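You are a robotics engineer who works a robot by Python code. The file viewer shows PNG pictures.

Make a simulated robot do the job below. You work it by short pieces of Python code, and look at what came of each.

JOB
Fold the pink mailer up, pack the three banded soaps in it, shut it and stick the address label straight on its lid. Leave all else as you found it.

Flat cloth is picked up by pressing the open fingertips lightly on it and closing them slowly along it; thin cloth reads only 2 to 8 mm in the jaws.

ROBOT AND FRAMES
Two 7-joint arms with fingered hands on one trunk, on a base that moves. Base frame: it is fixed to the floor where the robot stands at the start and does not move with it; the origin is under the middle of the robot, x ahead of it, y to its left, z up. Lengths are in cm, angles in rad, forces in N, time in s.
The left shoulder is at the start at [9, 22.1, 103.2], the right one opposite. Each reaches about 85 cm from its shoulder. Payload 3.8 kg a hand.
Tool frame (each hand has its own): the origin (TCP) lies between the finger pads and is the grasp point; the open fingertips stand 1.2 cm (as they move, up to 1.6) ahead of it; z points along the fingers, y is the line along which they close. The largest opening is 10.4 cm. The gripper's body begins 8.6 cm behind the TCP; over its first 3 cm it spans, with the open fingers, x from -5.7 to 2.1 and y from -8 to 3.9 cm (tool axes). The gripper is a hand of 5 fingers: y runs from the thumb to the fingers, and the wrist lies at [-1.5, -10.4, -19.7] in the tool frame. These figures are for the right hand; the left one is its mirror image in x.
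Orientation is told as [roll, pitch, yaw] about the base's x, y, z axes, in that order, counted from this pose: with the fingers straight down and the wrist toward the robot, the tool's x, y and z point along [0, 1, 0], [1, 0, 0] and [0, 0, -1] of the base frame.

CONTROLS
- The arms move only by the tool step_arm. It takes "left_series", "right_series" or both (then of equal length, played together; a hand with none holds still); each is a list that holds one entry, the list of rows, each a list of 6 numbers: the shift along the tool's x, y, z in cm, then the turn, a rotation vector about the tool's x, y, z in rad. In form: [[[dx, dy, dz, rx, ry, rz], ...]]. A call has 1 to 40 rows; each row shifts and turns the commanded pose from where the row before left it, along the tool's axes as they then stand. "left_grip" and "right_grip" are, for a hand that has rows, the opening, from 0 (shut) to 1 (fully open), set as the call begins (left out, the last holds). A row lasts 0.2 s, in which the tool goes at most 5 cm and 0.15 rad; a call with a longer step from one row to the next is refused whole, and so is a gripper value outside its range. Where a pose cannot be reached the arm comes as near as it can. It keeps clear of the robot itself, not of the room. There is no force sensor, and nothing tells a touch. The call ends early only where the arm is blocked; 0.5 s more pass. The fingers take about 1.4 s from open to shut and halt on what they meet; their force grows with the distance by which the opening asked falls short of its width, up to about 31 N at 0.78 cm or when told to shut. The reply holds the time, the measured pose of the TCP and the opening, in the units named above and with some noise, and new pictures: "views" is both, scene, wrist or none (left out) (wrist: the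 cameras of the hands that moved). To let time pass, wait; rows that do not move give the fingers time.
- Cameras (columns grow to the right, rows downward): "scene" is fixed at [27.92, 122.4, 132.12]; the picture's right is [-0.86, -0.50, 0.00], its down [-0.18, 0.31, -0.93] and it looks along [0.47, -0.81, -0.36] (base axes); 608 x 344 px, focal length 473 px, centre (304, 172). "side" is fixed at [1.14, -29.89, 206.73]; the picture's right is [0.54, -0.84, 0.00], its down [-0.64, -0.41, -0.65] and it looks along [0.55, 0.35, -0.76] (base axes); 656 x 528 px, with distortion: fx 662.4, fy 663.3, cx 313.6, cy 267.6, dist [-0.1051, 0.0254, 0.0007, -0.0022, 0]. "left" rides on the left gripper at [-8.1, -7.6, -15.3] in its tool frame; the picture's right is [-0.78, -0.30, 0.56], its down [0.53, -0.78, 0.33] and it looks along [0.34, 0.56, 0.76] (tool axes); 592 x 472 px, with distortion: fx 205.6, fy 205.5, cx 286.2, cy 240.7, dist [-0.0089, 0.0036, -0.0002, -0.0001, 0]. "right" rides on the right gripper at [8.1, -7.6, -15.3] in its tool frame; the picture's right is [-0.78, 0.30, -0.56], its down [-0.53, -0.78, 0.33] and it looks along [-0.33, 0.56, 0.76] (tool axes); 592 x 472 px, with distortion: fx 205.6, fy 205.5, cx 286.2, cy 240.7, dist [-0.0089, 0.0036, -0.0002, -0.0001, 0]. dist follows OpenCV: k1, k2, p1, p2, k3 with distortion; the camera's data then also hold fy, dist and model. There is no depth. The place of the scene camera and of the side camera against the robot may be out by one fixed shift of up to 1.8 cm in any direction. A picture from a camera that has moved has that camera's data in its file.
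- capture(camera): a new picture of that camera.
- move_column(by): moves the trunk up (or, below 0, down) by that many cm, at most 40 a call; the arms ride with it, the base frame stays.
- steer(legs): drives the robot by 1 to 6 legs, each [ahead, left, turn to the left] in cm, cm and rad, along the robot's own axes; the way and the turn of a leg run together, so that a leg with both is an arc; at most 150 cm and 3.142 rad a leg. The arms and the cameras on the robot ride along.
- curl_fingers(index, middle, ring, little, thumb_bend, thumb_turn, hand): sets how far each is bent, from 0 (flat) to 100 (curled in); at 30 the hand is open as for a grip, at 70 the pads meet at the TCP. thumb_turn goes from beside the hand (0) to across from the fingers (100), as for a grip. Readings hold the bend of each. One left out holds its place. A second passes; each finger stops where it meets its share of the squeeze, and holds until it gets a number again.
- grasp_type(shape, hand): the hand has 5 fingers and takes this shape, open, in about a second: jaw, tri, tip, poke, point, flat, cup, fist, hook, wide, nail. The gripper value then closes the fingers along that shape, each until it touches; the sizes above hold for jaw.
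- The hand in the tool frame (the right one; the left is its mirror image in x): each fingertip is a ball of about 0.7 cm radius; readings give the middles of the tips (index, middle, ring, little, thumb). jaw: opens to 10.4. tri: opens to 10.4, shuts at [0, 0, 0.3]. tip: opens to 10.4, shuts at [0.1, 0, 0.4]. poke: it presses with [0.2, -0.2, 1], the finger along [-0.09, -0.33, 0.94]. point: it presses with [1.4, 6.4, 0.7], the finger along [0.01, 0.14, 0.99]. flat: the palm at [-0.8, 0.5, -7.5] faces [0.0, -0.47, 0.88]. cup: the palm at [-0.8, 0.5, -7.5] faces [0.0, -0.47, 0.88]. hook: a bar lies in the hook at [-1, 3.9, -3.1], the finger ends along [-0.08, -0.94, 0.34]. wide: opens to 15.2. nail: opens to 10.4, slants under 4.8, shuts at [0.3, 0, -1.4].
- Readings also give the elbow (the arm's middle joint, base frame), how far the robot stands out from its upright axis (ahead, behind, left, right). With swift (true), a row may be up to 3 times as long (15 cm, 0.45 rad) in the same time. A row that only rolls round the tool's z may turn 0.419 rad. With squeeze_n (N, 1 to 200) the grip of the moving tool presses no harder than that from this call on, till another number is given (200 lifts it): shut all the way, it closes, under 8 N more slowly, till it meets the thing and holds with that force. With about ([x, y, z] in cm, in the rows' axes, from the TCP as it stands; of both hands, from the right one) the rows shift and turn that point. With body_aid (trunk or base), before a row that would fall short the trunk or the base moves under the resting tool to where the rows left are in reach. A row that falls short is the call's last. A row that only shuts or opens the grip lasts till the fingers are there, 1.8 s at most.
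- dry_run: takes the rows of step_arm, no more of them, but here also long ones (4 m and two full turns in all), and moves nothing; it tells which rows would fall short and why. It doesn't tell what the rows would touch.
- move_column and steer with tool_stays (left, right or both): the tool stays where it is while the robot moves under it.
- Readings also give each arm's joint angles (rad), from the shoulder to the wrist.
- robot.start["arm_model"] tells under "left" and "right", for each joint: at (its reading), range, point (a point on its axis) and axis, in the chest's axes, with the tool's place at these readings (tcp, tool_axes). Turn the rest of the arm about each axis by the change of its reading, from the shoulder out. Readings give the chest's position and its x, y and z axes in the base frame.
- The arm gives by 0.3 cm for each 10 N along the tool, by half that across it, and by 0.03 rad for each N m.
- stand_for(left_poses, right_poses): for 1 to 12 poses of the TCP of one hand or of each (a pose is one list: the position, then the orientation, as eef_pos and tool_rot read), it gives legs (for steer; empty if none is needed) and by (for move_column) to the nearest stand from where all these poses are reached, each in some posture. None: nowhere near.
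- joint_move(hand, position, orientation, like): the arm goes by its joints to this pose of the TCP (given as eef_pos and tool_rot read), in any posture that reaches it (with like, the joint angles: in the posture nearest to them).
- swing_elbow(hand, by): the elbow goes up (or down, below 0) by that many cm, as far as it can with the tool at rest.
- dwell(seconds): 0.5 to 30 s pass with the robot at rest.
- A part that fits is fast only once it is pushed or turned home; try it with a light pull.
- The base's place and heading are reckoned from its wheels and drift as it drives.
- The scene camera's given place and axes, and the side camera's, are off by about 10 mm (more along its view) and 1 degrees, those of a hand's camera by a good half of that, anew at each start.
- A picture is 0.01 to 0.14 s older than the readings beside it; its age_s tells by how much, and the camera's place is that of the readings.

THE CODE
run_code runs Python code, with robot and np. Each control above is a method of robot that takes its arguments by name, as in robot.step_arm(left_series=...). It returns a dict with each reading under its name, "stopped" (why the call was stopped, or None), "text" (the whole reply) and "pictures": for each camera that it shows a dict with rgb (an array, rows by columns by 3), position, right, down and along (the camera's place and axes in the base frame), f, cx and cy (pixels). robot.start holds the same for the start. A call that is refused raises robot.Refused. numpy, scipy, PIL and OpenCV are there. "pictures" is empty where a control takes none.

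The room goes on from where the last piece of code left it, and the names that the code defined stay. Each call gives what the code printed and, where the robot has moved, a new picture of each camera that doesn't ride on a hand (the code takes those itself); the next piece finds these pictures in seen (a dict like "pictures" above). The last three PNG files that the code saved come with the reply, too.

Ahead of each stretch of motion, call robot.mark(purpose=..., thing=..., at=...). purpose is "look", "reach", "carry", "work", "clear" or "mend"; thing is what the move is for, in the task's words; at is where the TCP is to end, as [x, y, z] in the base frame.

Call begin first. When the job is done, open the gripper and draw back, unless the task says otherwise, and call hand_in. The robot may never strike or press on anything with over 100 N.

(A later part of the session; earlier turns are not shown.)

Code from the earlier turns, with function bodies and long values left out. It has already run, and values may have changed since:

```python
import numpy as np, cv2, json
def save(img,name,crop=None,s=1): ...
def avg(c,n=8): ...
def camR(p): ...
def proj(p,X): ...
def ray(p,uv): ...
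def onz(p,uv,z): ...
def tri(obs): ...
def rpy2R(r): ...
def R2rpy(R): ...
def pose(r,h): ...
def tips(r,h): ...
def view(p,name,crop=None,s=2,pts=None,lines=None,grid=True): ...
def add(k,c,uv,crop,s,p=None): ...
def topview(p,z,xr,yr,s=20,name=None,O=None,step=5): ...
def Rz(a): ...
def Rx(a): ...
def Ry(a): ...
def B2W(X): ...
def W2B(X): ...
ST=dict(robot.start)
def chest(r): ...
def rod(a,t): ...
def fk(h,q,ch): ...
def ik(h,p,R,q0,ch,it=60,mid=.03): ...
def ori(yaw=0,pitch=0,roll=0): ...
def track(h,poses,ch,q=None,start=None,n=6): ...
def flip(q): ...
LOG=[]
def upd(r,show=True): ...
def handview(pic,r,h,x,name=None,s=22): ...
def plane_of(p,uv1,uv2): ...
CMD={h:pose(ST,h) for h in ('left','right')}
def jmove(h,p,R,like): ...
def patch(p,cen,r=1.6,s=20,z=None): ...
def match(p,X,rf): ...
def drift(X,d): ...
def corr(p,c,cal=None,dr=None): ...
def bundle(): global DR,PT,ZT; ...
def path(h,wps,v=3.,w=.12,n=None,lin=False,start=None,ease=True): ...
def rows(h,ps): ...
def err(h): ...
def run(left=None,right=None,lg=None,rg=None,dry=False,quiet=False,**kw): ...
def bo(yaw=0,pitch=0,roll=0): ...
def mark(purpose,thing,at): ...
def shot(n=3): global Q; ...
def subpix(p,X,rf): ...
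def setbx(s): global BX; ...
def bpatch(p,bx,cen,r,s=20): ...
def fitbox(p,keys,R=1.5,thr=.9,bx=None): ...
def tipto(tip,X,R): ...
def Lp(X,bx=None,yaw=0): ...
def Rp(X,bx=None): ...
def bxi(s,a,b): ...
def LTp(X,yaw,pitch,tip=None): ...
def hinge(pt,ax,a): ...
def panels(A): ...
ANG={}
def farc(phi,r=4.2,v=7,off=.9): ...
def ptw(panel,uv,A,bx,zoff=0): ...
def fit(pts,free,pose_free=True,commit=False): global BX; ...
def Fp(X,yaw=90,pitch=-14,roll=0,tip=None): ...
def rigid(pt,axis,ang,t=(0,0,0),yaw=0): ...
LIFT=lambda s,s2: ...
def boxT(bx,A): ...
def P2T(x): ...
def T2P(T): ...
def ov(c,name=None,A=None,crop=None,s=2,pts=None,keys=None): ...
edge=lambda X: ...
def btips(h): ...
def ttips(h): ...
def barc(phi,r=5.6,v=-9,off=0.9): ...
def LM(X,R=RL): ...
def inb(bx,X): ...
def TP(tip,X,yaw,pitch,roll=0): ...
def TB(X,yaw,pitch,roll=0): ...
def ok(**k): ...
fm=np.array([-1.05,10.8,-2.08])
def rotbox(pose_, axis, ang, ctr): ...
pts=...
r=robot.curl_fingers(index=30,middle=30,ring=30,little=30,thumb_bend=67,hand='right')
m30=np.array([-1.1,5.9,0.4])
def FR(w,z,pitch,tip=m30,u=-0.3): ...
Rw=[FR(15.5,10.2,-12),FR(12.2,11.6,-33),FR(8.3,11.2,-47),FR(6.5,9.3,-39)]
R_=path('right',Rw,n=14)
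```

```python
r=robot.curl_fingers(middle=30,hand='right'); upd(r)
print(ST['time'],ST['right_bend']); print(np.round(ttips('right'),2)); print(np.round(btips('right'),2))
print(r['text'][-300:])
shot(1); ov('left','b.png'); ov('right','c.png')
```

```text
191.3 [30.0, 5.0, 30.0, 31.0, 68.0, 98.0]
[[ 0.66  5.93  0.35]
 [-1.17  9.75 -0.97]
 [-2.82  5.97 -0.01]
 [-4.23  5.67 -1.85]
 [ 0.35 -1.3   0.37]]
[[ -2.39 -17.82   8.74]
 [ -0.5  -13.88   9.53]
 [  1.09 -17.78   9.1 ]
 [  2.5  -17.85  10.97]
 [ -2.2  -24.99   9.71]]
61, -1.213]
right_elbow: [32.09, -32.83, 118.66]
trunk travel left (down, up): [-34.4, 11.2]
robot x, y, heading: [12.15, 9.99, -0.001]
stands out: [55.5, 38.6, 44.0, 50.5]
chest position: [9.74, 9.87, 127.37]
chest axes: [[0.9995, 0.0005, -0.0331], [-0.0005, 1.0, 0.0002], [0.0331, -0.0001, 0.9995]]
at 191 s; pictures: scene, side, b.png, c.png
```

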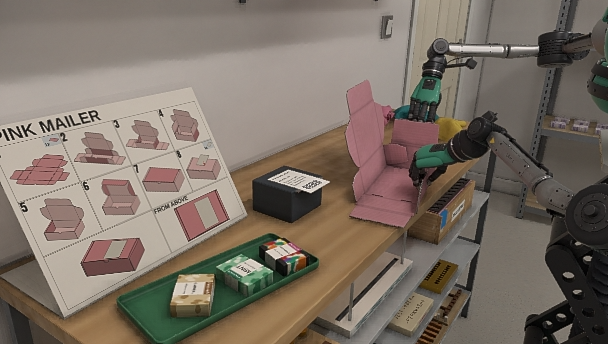

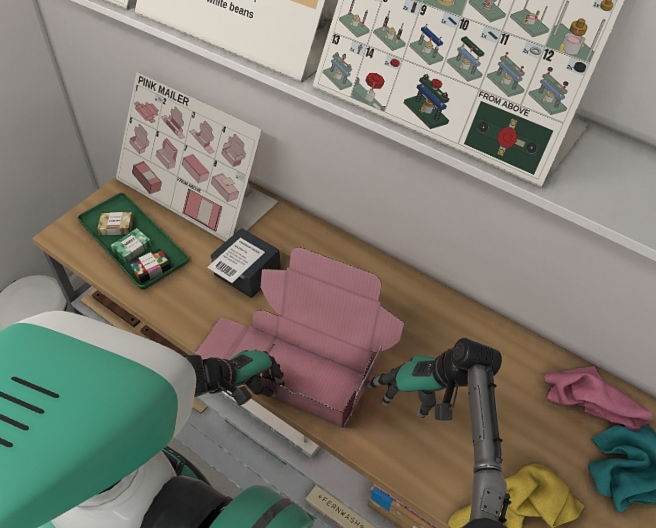

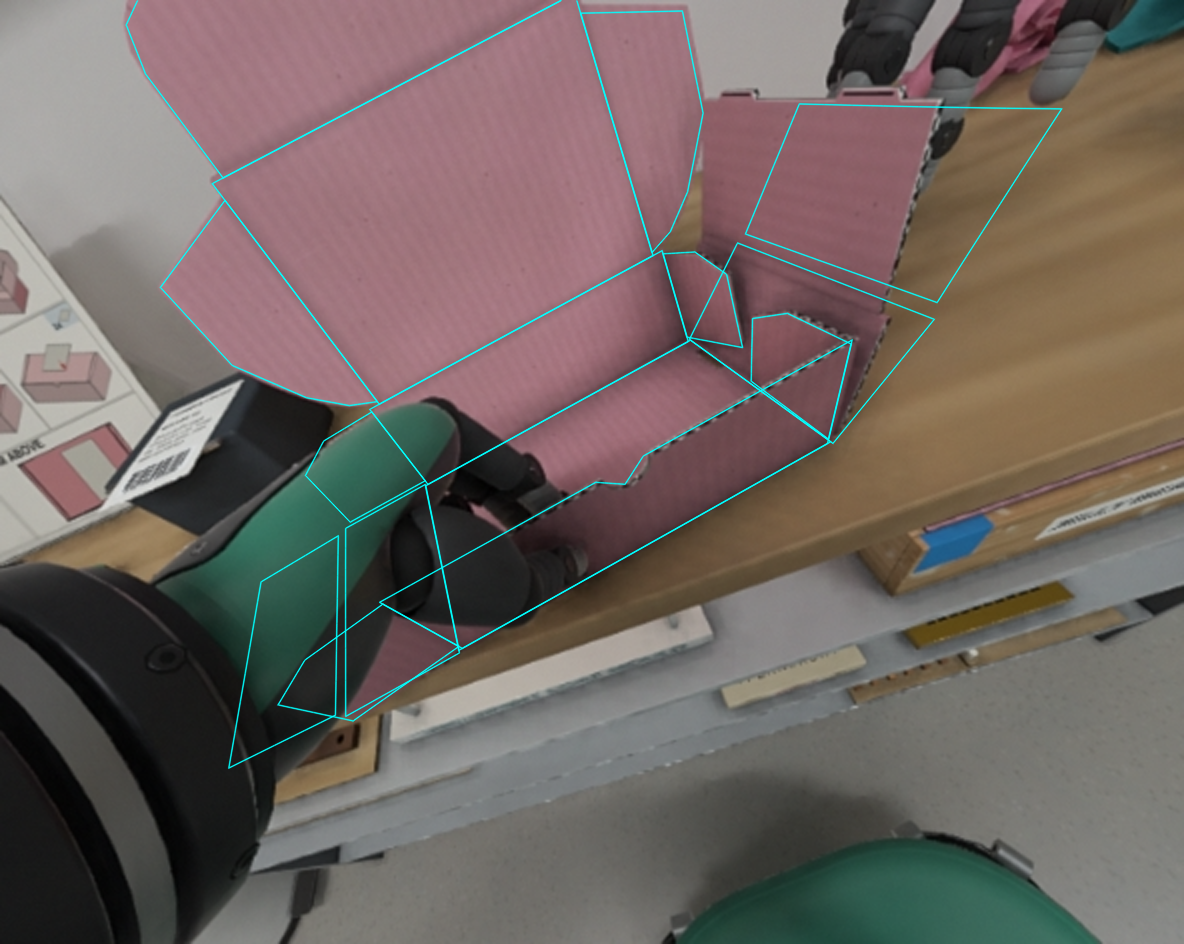

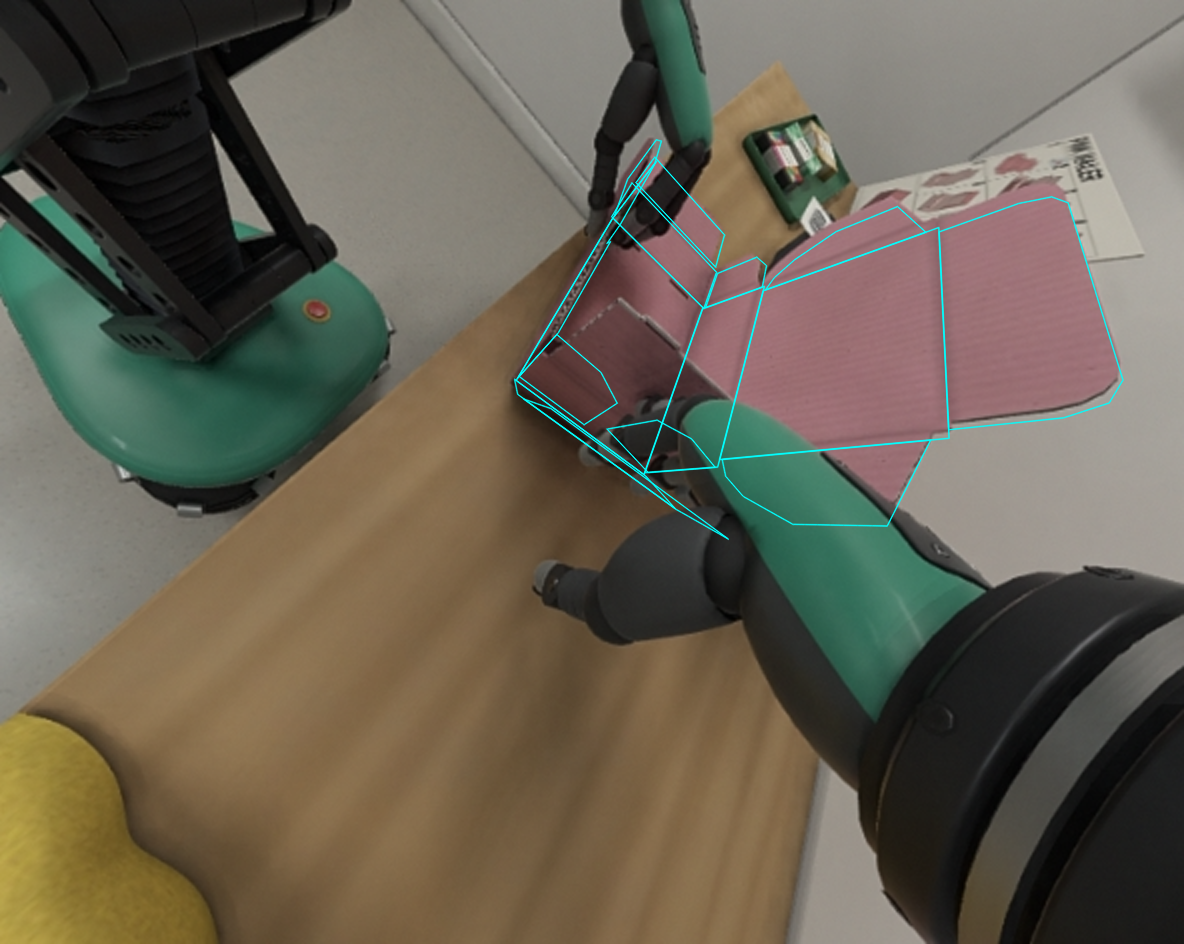

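```python
print(len(LOG), type(LOG[0]))
e=LOG[-1]
print(e.keys() if isinstance(e,dict) else e)
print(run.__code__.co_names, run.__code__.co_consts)
for i,e in enumerate(LOG):
    if isinstance(e,dict):
        t=e.get('text','')
        extra=[l for l in t.split('\n') if 'squeez' in l or 'force' in l or 'grip' in l]
        print(i,e.get('time'),e.get('left_finger_gap'),e.get('right_finger_gap'),e.get('left_bend'),e.get('right_bend'),extra)
```

```text
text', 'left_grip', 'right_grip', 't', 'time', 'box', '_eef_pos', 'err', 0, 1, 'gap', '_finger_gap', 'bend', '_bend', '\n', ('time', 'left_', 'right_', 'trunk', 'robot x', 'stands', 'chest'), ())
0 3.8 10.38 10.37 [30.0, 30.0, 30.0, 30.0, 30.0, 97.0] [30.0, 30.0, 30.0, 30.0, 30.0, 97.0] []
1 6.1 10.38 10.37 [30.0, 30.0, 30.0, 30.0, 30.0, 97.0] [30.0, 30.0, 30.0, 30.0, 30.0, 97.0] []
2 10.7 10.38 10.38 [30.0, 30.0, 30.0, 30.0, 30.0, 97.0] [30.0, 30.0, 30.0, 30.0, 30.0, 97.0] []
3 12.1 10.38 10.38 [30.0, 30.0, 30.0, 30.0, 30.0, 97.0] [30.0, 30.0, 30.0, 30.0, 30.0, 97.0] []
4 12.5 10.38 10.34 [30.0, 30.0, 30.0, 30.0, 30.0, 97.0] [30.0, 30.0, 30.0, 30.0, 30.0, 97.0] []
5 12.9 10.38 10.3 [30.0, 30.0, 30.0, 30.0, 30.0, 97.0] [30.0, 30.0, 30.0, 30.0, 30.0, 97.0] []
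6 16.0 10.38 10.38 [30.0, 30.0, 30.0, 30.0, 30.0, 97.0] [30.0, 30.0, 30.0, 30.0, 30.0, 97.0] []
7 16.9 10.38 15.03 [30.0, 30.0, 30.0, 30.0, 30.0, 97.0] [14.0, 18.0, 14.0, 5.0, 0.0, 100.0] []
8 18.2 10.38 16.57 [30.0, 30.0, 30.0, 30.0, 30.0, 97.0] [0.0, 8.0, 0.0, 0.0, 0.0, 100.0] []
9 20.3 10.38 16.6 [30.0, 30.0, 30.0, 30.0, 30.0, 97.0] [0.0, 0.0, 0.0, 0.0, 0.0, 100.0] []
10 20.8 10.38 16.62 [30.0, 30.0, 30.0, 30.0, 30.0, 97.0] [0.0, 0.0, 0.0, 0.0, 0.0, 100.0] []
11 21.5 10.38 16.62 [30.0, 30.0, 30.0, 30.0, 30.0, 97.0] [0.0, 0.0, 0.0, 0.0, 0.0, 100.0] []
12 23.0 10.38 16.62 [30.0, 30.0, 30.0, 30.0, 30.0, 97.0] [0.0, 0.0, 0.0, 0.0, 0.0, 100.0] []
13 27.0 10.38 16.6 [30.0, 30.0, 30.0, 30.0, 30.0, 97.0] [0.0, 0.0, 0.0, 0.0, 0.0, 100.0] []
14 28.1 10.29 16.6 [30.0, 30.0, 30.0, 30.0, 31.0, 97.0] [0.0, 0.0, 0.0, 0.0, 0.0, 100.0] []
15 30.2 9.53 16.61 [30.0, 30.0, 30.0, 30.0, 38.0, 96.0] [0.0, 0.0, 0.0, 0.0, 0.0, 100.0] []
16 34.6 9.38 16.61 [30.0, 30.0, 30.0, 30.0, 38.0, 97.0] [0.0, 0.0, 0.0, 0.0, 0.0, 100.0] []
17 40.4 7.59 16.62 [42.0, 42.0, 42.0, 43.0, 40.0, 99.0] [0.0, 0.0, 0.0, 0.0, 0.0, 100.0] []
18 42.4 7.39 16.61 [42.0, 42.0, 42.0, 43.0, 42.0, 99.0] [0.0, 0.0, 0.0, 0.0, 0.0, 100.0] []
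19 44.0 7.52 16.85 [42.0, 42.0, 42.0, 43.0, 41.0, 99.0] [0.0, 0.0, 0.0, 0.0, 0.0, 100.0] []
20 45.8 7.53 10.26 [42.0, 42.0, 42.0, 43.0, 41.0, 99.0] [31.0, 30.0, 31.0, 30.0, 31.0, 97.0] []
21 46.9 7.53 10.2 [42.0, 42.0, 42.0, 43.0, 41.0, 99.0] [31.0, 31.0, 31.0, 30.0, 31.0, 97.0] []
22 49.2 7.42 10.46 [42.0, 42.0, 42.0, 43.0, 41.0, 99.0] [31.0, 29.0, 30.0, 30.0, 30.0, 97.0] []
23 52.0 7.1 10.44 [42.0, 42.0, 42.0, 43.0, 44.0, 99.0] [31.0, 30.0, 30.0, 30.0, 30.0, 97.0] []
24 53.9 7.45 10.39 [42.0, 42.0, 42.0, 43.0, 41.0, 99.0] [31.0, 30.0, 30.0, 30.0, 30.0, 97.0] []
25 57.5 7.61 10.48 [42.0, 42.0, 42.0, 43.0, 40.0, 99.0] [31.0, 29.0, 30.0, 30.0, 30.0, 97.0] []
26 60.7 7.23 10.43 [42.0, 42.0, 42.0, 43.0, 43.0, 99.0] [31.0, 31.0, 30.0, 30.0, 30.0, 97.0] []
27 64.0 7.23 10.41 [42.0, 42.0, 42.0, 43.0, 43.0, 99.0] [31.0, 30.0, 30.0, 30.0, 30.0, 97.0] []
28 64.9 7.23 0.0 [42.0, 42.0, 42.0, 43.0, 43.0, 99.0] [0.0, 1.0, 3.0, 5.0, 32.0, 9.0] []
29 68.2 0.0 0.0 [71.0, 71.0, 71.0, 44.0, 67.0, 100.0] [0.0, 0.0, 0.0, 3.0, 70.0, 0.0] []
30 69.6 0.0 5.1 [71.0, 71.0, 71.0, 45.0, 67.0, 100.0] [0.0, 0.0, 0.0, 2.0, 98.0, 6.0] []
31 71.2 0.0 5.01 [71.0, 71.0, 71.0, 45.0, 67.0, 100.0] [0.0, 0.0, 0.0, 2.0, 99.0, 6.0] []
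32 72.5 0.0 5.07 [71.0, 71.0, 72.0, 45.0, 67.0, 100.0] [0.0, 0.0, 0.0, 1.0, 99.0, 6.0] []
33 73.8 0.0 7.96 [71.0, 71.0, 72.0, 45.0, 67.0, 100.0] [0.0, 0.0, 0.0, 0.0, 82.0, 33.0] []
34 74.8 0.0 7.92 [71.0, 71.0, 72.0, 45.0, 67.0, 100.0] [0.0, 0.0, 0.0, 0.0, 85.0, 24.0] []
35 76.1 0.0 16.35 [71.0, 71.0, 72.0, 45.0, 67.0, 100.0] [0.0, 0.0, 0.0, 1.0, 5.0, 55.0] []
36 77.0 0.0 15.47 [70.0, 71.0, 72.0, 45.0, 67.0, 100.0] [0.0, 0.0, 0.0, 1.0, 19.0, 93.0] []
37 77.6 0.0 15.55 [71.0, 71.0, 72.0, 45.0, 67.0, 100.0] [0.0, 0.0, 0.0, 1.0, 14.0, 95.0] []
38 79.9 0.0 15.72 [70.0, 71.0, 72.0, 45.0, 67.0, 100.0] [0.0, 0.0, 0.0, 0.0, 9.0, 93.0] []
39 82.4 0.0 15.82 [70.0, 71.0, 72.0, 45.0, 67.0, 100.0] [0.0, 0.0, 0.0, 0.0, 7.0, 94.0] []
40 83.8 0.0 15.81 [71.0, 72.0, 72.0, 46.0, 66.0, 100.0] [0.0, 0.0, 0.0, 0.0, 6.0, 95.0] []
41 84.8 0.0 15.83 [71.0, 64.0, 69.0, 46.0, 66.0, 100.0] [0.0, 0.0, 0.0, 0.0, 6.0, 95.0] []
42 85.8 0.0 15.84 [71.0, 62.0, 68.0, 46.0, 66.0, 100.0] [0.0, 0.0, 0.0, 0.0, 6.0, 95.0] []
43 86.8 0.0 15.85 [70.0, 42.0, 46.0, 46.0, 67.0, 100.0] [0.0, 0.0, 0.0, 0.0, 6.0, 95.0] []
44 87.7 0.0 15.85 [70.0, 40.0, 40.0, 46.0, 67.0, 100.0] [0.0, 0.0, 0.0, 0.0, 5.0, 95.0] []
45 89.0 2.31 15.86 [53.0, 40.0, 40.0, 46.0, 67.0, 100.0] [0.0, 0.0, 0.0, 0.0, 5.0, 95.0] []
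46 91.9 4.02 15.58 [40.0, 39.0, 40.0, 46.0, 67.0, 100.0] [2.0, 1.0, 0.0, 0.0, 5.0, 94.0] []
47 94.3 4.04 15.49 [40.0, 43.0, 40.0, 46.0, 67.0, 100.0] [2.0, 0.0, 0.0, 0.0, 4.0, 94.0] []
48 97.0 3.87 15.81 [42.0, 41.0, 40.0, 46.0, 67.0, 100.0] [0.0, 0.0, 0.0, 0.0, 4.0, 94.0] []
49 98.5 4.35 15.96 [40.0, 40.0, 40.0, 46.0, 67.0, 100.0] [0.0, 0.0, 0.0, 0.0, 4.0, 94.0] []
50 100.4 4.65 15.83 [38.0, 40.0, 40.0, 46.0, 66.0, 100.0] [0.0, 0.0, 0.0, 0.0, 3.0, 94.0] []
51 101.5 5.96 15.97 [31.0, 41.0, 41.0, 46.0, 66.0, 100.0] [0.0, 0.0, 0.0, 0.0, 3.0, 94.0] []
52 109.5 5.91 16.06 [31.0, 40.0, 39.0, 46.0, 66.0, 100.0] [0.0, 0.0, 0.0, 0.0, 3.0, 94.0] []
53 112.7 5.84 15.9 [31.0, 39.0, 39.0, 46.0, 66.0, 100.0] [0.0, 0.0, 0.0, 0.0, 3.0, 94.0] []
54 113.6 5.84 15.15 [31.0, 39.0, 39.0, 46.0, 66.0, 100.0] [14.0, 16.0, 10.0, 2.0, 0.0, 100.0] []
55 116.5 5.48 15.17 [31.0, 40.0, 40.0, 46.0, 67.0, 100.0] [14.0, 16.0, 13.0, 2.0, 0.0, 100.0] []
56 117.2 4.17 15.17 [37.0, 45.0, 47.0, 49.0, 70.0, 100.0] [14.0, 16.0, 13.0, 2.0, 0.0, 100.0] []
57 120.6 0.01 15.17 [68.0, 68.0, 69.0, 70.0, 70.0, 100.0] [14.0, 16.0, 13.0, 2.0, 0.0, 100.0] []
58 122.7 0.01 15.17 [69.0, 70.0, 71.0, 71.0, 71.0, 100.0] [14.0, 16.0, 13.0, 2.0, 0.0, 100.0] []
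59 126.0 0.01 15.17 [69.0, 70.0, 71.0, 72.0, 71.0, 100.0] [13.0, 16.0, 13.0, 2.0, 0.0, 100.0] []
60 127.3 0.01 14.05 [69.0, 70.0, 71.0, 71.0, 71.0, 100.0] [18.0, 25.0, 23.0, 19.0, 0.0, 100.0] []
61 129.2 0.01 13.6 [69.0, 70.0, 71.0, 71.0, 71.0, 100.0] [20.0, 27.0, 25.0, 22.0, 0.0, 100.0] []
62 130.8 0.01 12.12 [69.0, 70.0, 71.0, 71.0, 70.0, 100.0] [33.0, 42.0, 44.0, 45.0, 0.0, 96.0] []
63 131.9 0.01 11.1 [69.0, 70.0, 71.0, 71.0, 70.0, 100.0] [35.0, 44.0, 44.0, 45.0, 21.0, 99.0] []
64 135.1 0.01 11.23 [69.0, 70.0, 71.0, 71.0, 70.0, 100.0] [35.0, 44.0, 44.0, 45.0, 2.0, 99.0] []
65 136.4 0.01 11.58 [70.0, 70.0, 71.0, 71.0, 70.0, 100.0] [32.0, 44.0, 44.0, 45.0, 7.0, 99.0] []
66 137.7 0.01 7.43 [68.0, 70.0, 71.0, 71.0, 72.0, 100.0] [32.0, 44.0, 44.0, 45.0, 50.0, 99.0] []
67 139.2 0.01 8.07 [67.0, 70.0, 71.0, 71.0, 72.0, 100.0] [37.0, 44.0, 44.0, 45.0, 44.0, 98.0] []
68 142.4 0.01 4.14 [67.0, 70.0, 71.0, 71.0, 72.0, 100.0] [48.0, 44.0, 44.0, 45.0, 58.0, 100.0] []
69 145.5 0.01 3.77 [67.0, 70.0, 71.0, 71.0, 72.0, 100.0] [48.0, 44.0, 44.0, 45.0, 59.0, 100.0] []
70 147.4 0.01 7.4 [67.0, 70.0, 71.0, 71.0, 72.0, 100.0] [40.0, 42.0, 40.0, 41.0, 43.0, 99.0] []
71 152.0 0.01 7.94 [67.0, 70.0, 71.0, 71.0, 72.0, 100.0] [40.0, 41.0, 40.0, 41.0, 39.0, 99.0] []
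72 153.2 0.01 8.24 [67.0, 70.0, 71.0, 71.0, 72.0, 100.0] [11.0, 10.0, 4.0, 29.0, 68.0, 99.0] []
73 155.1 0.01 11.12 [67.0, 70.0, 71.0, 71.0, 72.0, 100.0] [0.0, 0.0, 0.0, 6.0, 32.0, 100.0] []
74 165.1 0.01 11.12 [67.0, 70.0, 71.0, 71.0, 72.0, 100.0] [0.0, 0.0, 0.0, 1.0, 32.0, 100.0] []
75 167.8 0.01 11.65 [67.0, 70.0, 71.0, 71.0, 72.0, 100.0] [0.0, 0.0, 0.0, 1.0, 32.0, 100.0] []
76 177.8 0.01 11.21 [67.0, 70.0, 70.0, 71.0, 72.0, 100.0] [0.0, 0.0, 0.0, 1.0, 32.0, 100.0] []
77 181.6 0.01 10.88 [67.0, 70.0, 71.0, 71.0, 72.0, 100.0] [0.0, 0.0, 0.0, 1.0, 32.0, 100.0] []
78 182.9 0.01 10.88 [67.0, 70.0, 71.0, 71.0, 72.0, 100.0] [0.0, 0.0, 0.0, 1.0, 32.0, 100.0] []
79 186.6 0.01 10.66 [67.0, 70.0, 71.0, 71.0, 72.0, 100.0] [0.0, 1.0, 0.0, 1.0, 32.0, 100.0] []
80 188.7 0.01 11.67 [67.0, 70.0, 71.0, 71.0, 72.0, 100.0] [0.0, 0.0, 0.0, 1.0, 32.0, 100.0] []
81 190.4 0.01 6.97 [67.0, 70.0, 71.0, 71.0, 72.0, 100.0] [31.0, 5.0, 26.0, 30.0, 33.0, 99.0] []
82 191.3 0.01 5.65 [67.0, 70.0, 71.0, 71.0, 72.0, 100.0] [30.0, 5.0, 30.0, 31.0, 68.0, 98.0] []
at 191 s; pictures: none, as the robot has not moved
```

```python
r=run(right=[CMD['right']],squeeze_n=200)
r=robot.curl_fingers(middle=30,hand='right'); upd(r)
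print(ST['time'],ST['right_bend']); print(np.round(ttips('right'),2)); print(np.round(btips('right'),2))
```

```text
right t 191.6 box [ -1.83 -23.65   9.9 ] err [-0.1   0.26 -0.04] [ 0.16 -0.1  -0.03] gap 5.66 bend [30.0, 5.0, 30.0, 31.0, 68.0, 98.0]
["right joints allow a turn about the tool's z of: [3.665, -1.92]"]
192.5 [30.0, 9.0, 30.0, 31.0, 68.0, 98.0]
[[ 0.66  5.93  0.35]
 [-1.12  9.33 -0.61]
 [-2.82  5.97 -0.01]
 [-4.23  5.67 -1.85]
 [ 0.35 -1.3   0.37]]
[[ -2.39 -17.83   8.74]
 [ -0.56 -14.36   9.23]
 [  1.09 -17.79   9.1 ]
 [  2.49 -17.86  10.97]
 [ -2.2  -25.     9.71]]
at 193 s; pictures: scene, side
```

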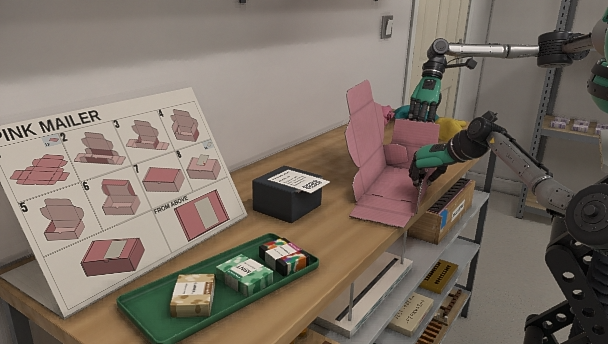

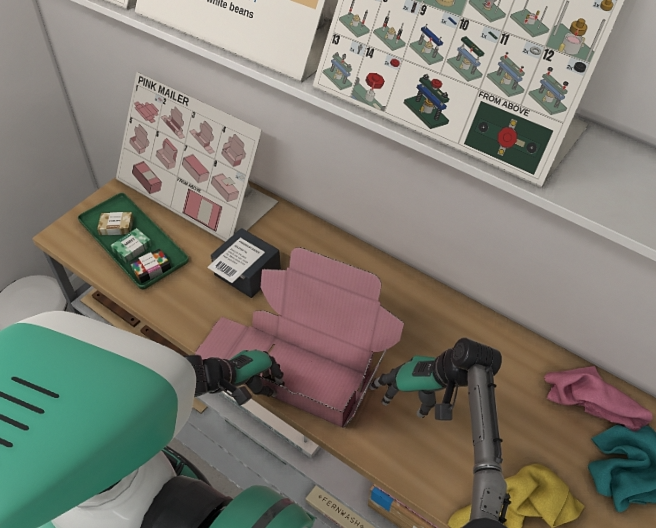

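```python
mt=ttips('right')[1]
R_=path('right',[FR(18.6,10.6,-14,tip=mt)],n=5)
mark('mend','pink mailer: free the middle finger',R_[-1][0])
r=run(right=R_)
print(np.round(ttips('right'),2))
if ST['right_bend'][1]<27:
    r=robot.curl_fingers(middle=30,hand='right'); upd(r)
print(ST['time'],ST['right_bend']); print(np.round(ttips('right'),2)); print(np.round(btips('right'),2))
shot(1); ov('left','b.png'); ov('side','c.png')
```

```text
right t 194.0 box [ -1.54 -27.39   7.79] err [-0.13  0.11  0.04] [ 0.22 -0.15 -0.19] gap 5.66 bend [30.0, 12.0, 30.0, 31.0, 68.0, 98.0]
["right joints allow a turn about the tool's z of: [4.189, -1.396]"]
[[ 0.66  5.93  0.35]
 [-1.12  8.8  -0.44]
 [-2.82  5.97 -0.01]
 [-4.23  5.67 -1.85]
 [ 0.35 -1.3   0.37]]
195.1 [30.0, 30.0, 30.0, 31.0, 68.0, 99.0]
[[ 0.66  5.93  0.35]
 [-1.19  5.88  0.44]
 [-2.82  5.97 -0.01]
 [-4.23  5.67 -1.85]
 [ 0.35 -1.3   0.37]]
[[ -2.17 -21.57   8.86]
 [ -0.32 -21.6    8.77]
 [  1.31 -21.63   9.23]
 [  2.71 -22.37  10.95]
 [ -1.88 -28.58   7.08]]
at 195 s; pictures: scene, side, b.png, c.png
```

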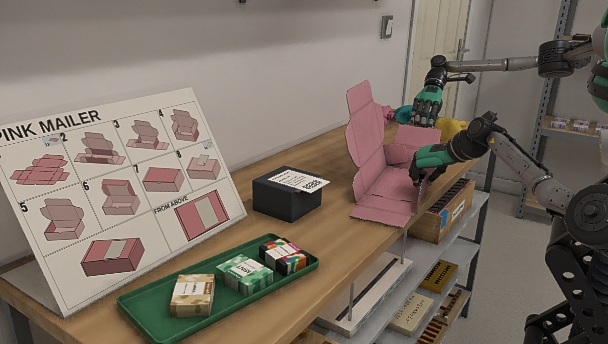

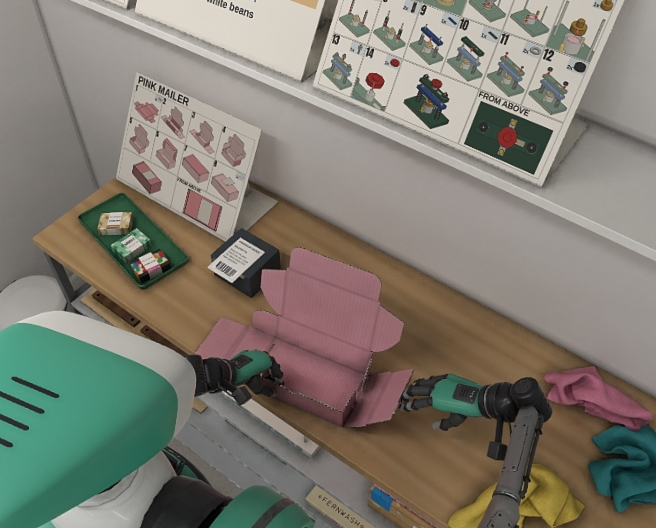

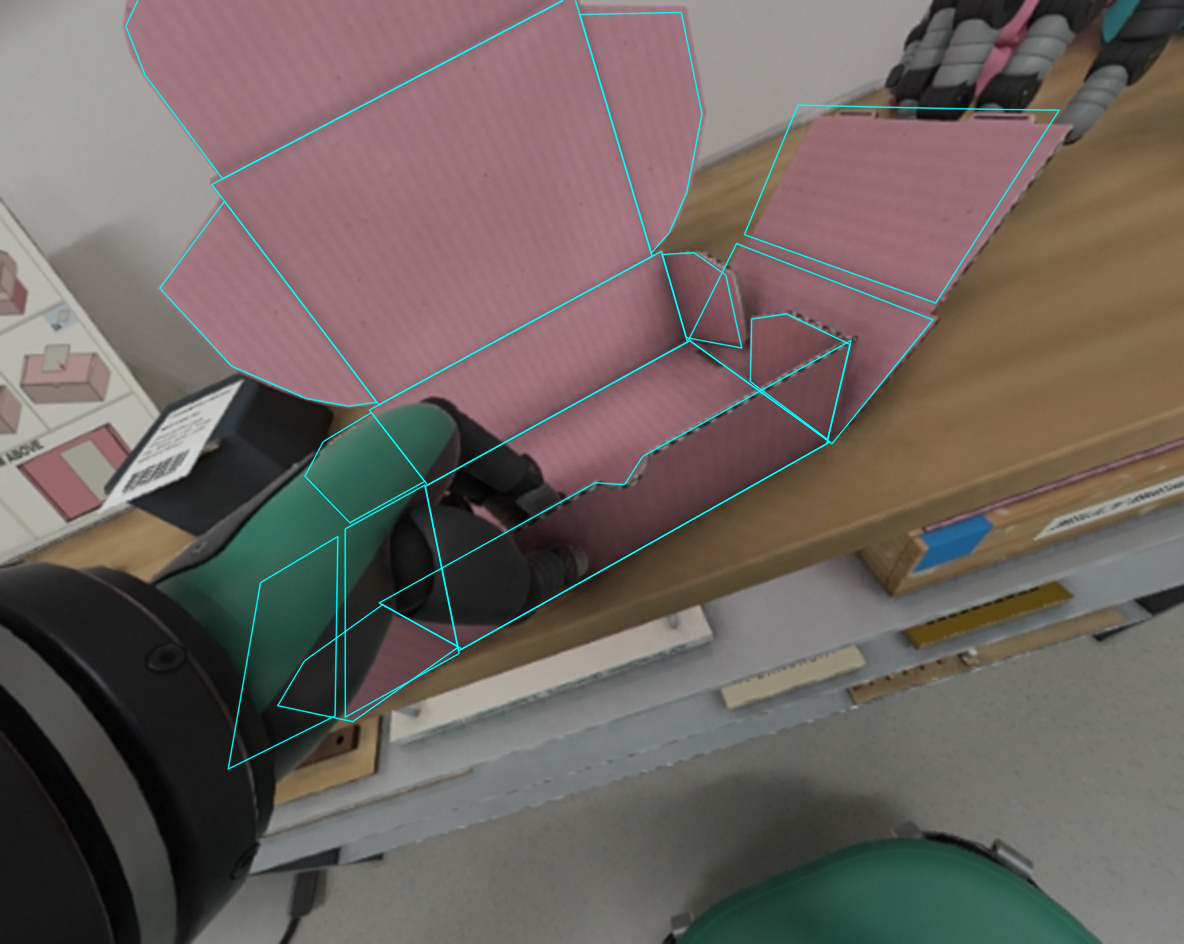

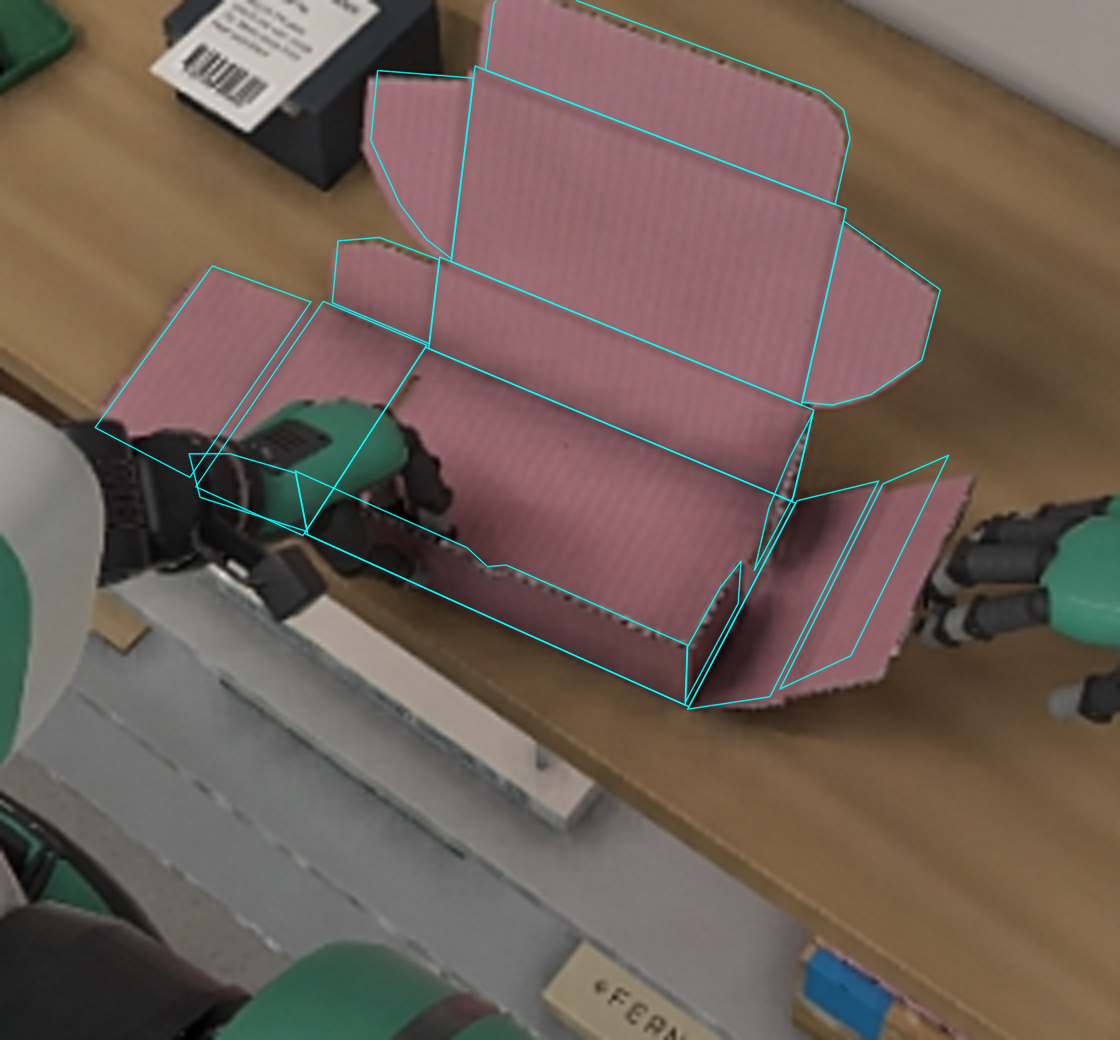

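```python
r=robot.curl_fingers(index=47,middle=47,ring=47,little=47,hand='right'); upd(r)
print(ST['time'],ST['right_bend']); T_=ttips('right'); print(np.round(T_,2))
m47=np.array([-1.1,3.55,0.5])
Rw=[FR(20.6,7.2,-36,m47),FR(16.2,9.4,-45,m47),FR(12.2,11.0,-50,m47),FR(9.2,10.4,-52,m47)]
R_=path('right',Rw,n=13)
print(ok(right=R_))
```

```text
196.4 [43.0, 47.0, 47.0, 47.0, 68.0, 99.0]
[[ 0.71  4.2   0.47]
 [-1.19  3.67  0.44]
 [-2.77  3.69  0.03]
 [-4.25  3.95 -1.19]
 [ 0.35 -1.3   0.37]]
every row is in reach
right fingertips at the last pose, as now bent (base frame): [[58.6, 2.4, 96.9], [60.4, 2.2, 96.6], [62.1, 2.0, 96.8], [63.7, 1.4, 97.8], [59.2, -1.0, 92.6]]
True
at 196 s; pictures: scene, side
```

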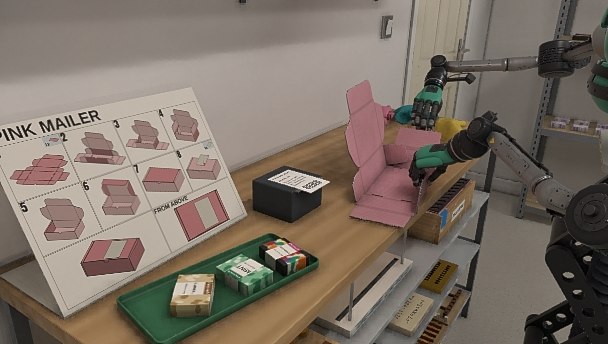

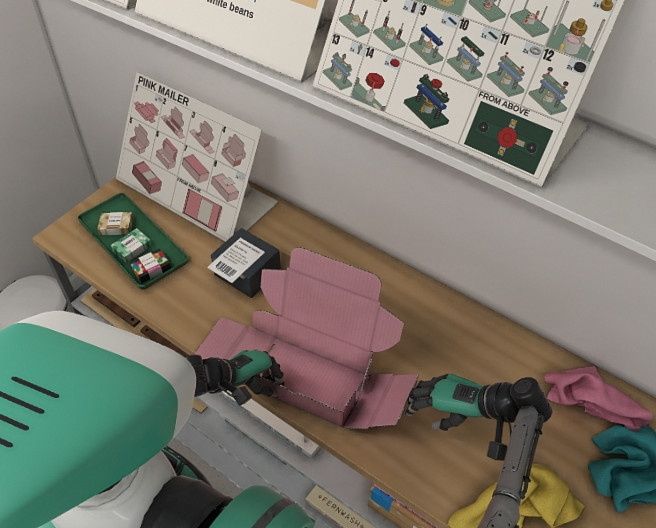

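```python
Rw=[FR(22.6,5.9,-30,m47),FR(19.9,7.3,-40,m47),FR(16.2,9.4,-46,m47),FR(12.2,11.0,-50,m47),FR(9.2,10.4,-52,m47)]
R_=path('right',Rw,n=15)
if ok(right=R_):
    mark('work','pink mailer: roll the right side over',R_[-1][0])
    r=run(right=R_)
    ANG.update(oR=90,iR=45)
    print(np.round(btips('right'),2),err('left'))
    shot(1); ov('side','a.png'); ov('left','b.png'); ov('right','c.png')
```

```text
every row is in reach
right fingertips at the last pose, as now bent (base frame): [[58.6, 2.4, 96.9], [60.4, 2.2, 96.6], [62.2, 2.1, 96.8], [63.7, 1.4, 97.8], [59.2, -1.0, 92.6]]
right t 199.9 box [ -1.48 -11.67   7.98] err [-0.09  0.1   0.07] [0.45 0.36 0.09] gap 3.86 bend [44.0, 48.0, 47.0, 47.0, 68.0, 99.0]
["right joints allow a turn about the tool's z of: [1.396, -0.698]"]
[[ -2.12  -8.79  11.05]
 [ -0.25  -9.15  10.71]
 [  1.3   -9.4   10.87]
 [  2.79 -10.2   11.81]
 [ -1.83 -12.17   6.73]] (array([0.09, 0.06, 0.62]), array([-0.  , -0.01, -0.  ]))
at 200 s; pictures: scene, side, a.png, b.png, c.png
```

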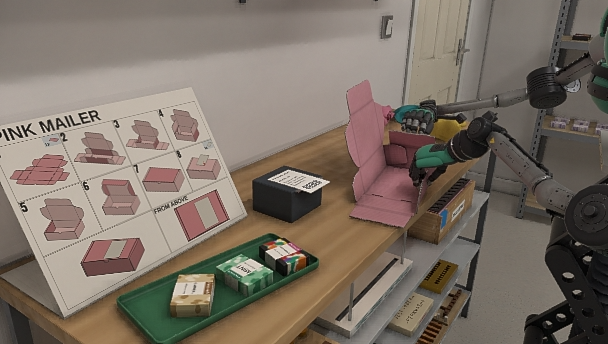

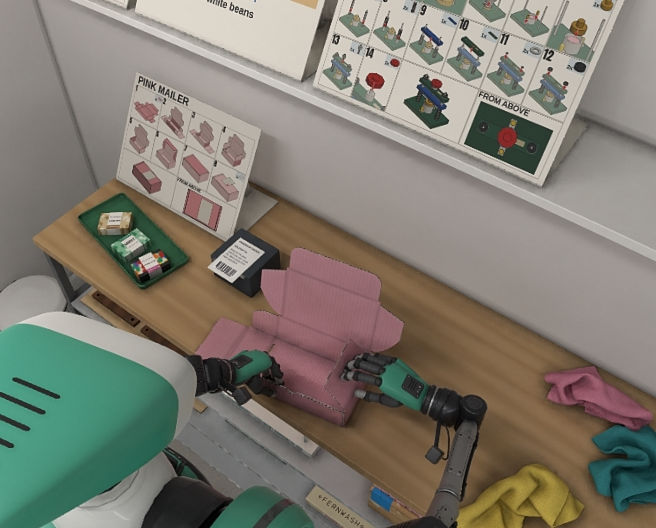

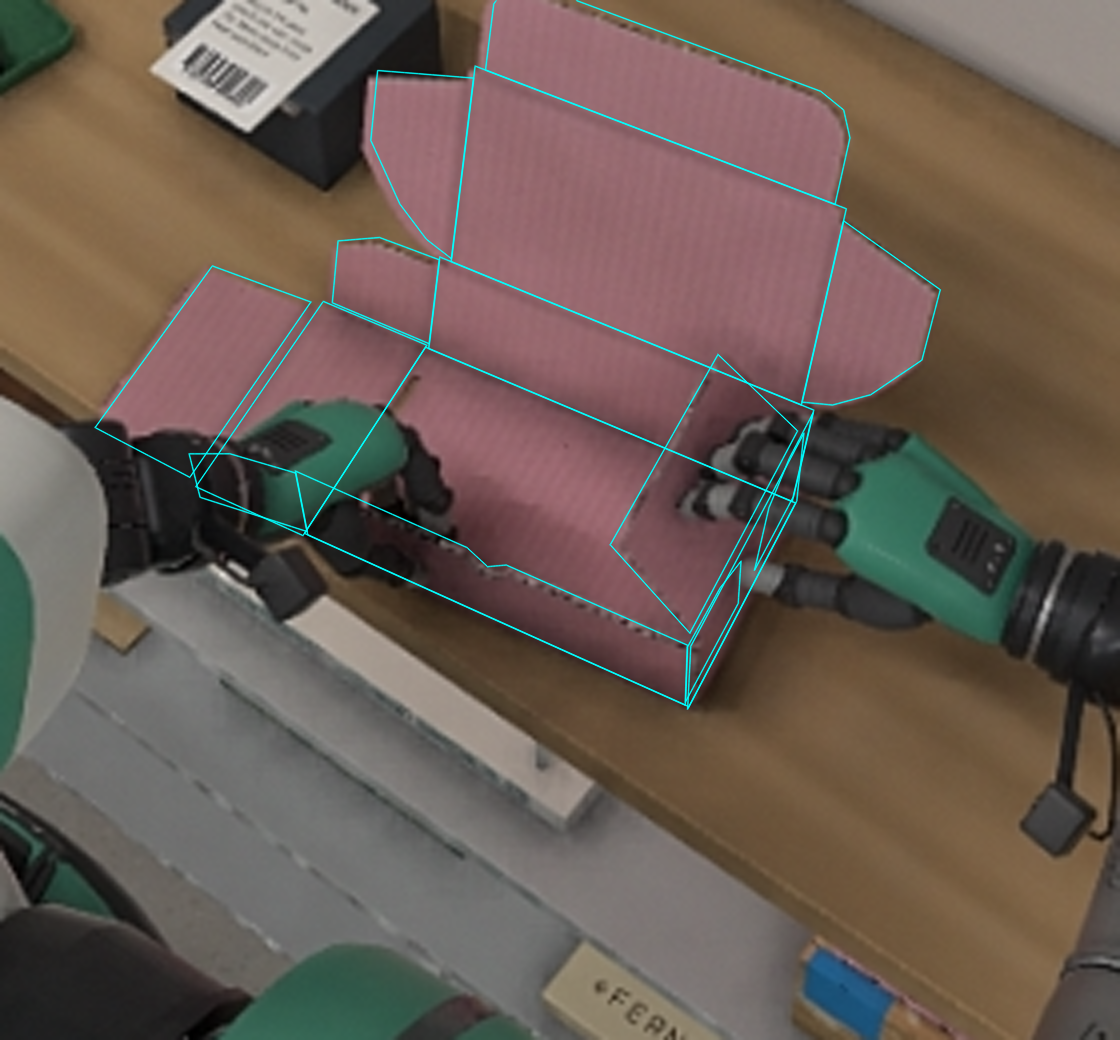

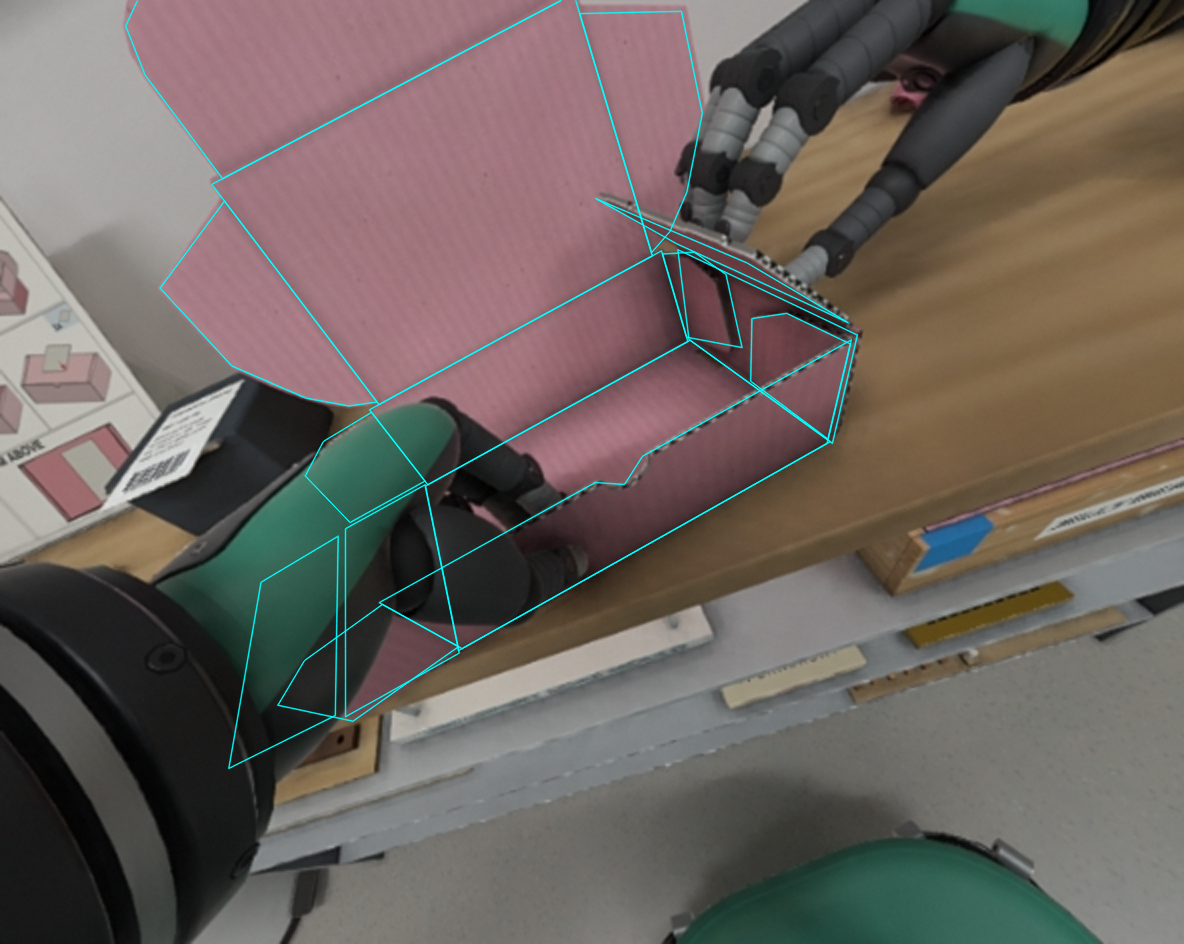

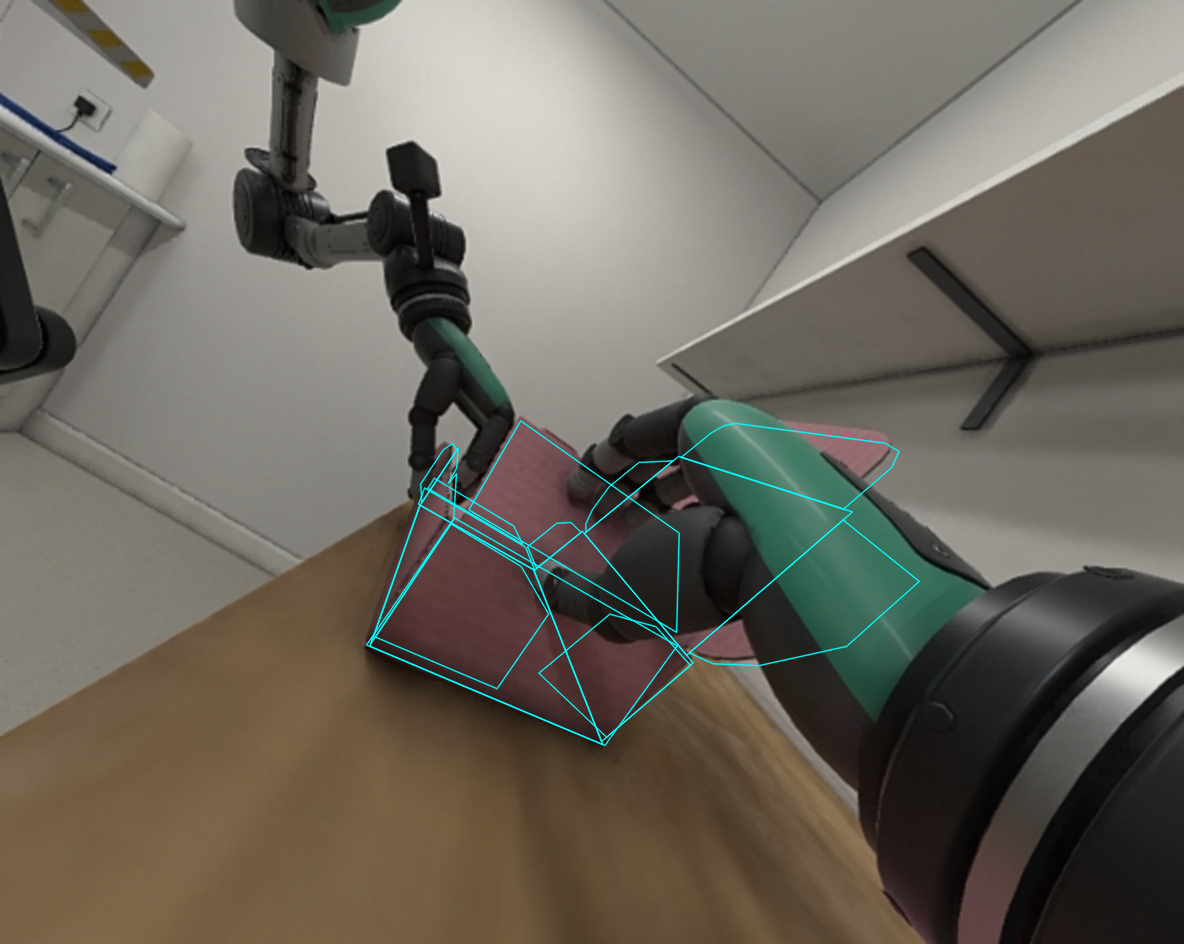

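```python
tt=np.array([0.35,-1.3,0.37])
def TH(z,pitch,w=12.2,u=-1.8): return TP(tt,[u,-w,z],90,pitch,0)
Rw=[TH(5.9,-38),TH(5.3,-28),TH(4.8,-19)]
R_=path('right',Rw,n=8)
if ok(right=R_):
    r=run(right=R_)
    ANG.update(oR=90,iR=115)
    print(np.round(btips('right'),2),err('left'))
    shot(2); ov('side','a.png'); ov('left','b.png'); view(Q['left'],'c.png',(280,90,460,240),6)
```

```text
every row is in reach
right fingertips at the last pose, as now bent (base frame): [[58.5, 3.8, 92.4], [60.2, 4.5, 92.4], [61.9, 4.0, 92.8], [63.4, 4.0, 94.0], [59.3, -0.8, 91.0]]
right t 202.3 box [ -1.37 -10.95   5.96] err [0.07 0.15 0.39] [ 0.9  -0.18 -0.07] gap 3.72 bend [47.0, 48.0, 47.0, 47.0, 67.0, 100.0]
["right joints allow a turn about the tool's z of: [0.873, -1.745]"]
[[ -1.99  -7.34   6.81]
 [ -0.34  -7.46   6.88]
 [  1.4   -7.47   7.2 ]
 [  2.87  -7.64   8.44]
 [ -1.36 -12.23   5.04]] (array([0.07, 0.06, 0.62]), array([-0.  , -0.01, -0.  ]))
at 203 s; pictures: scene, side, a.png, b.png, c.png
```

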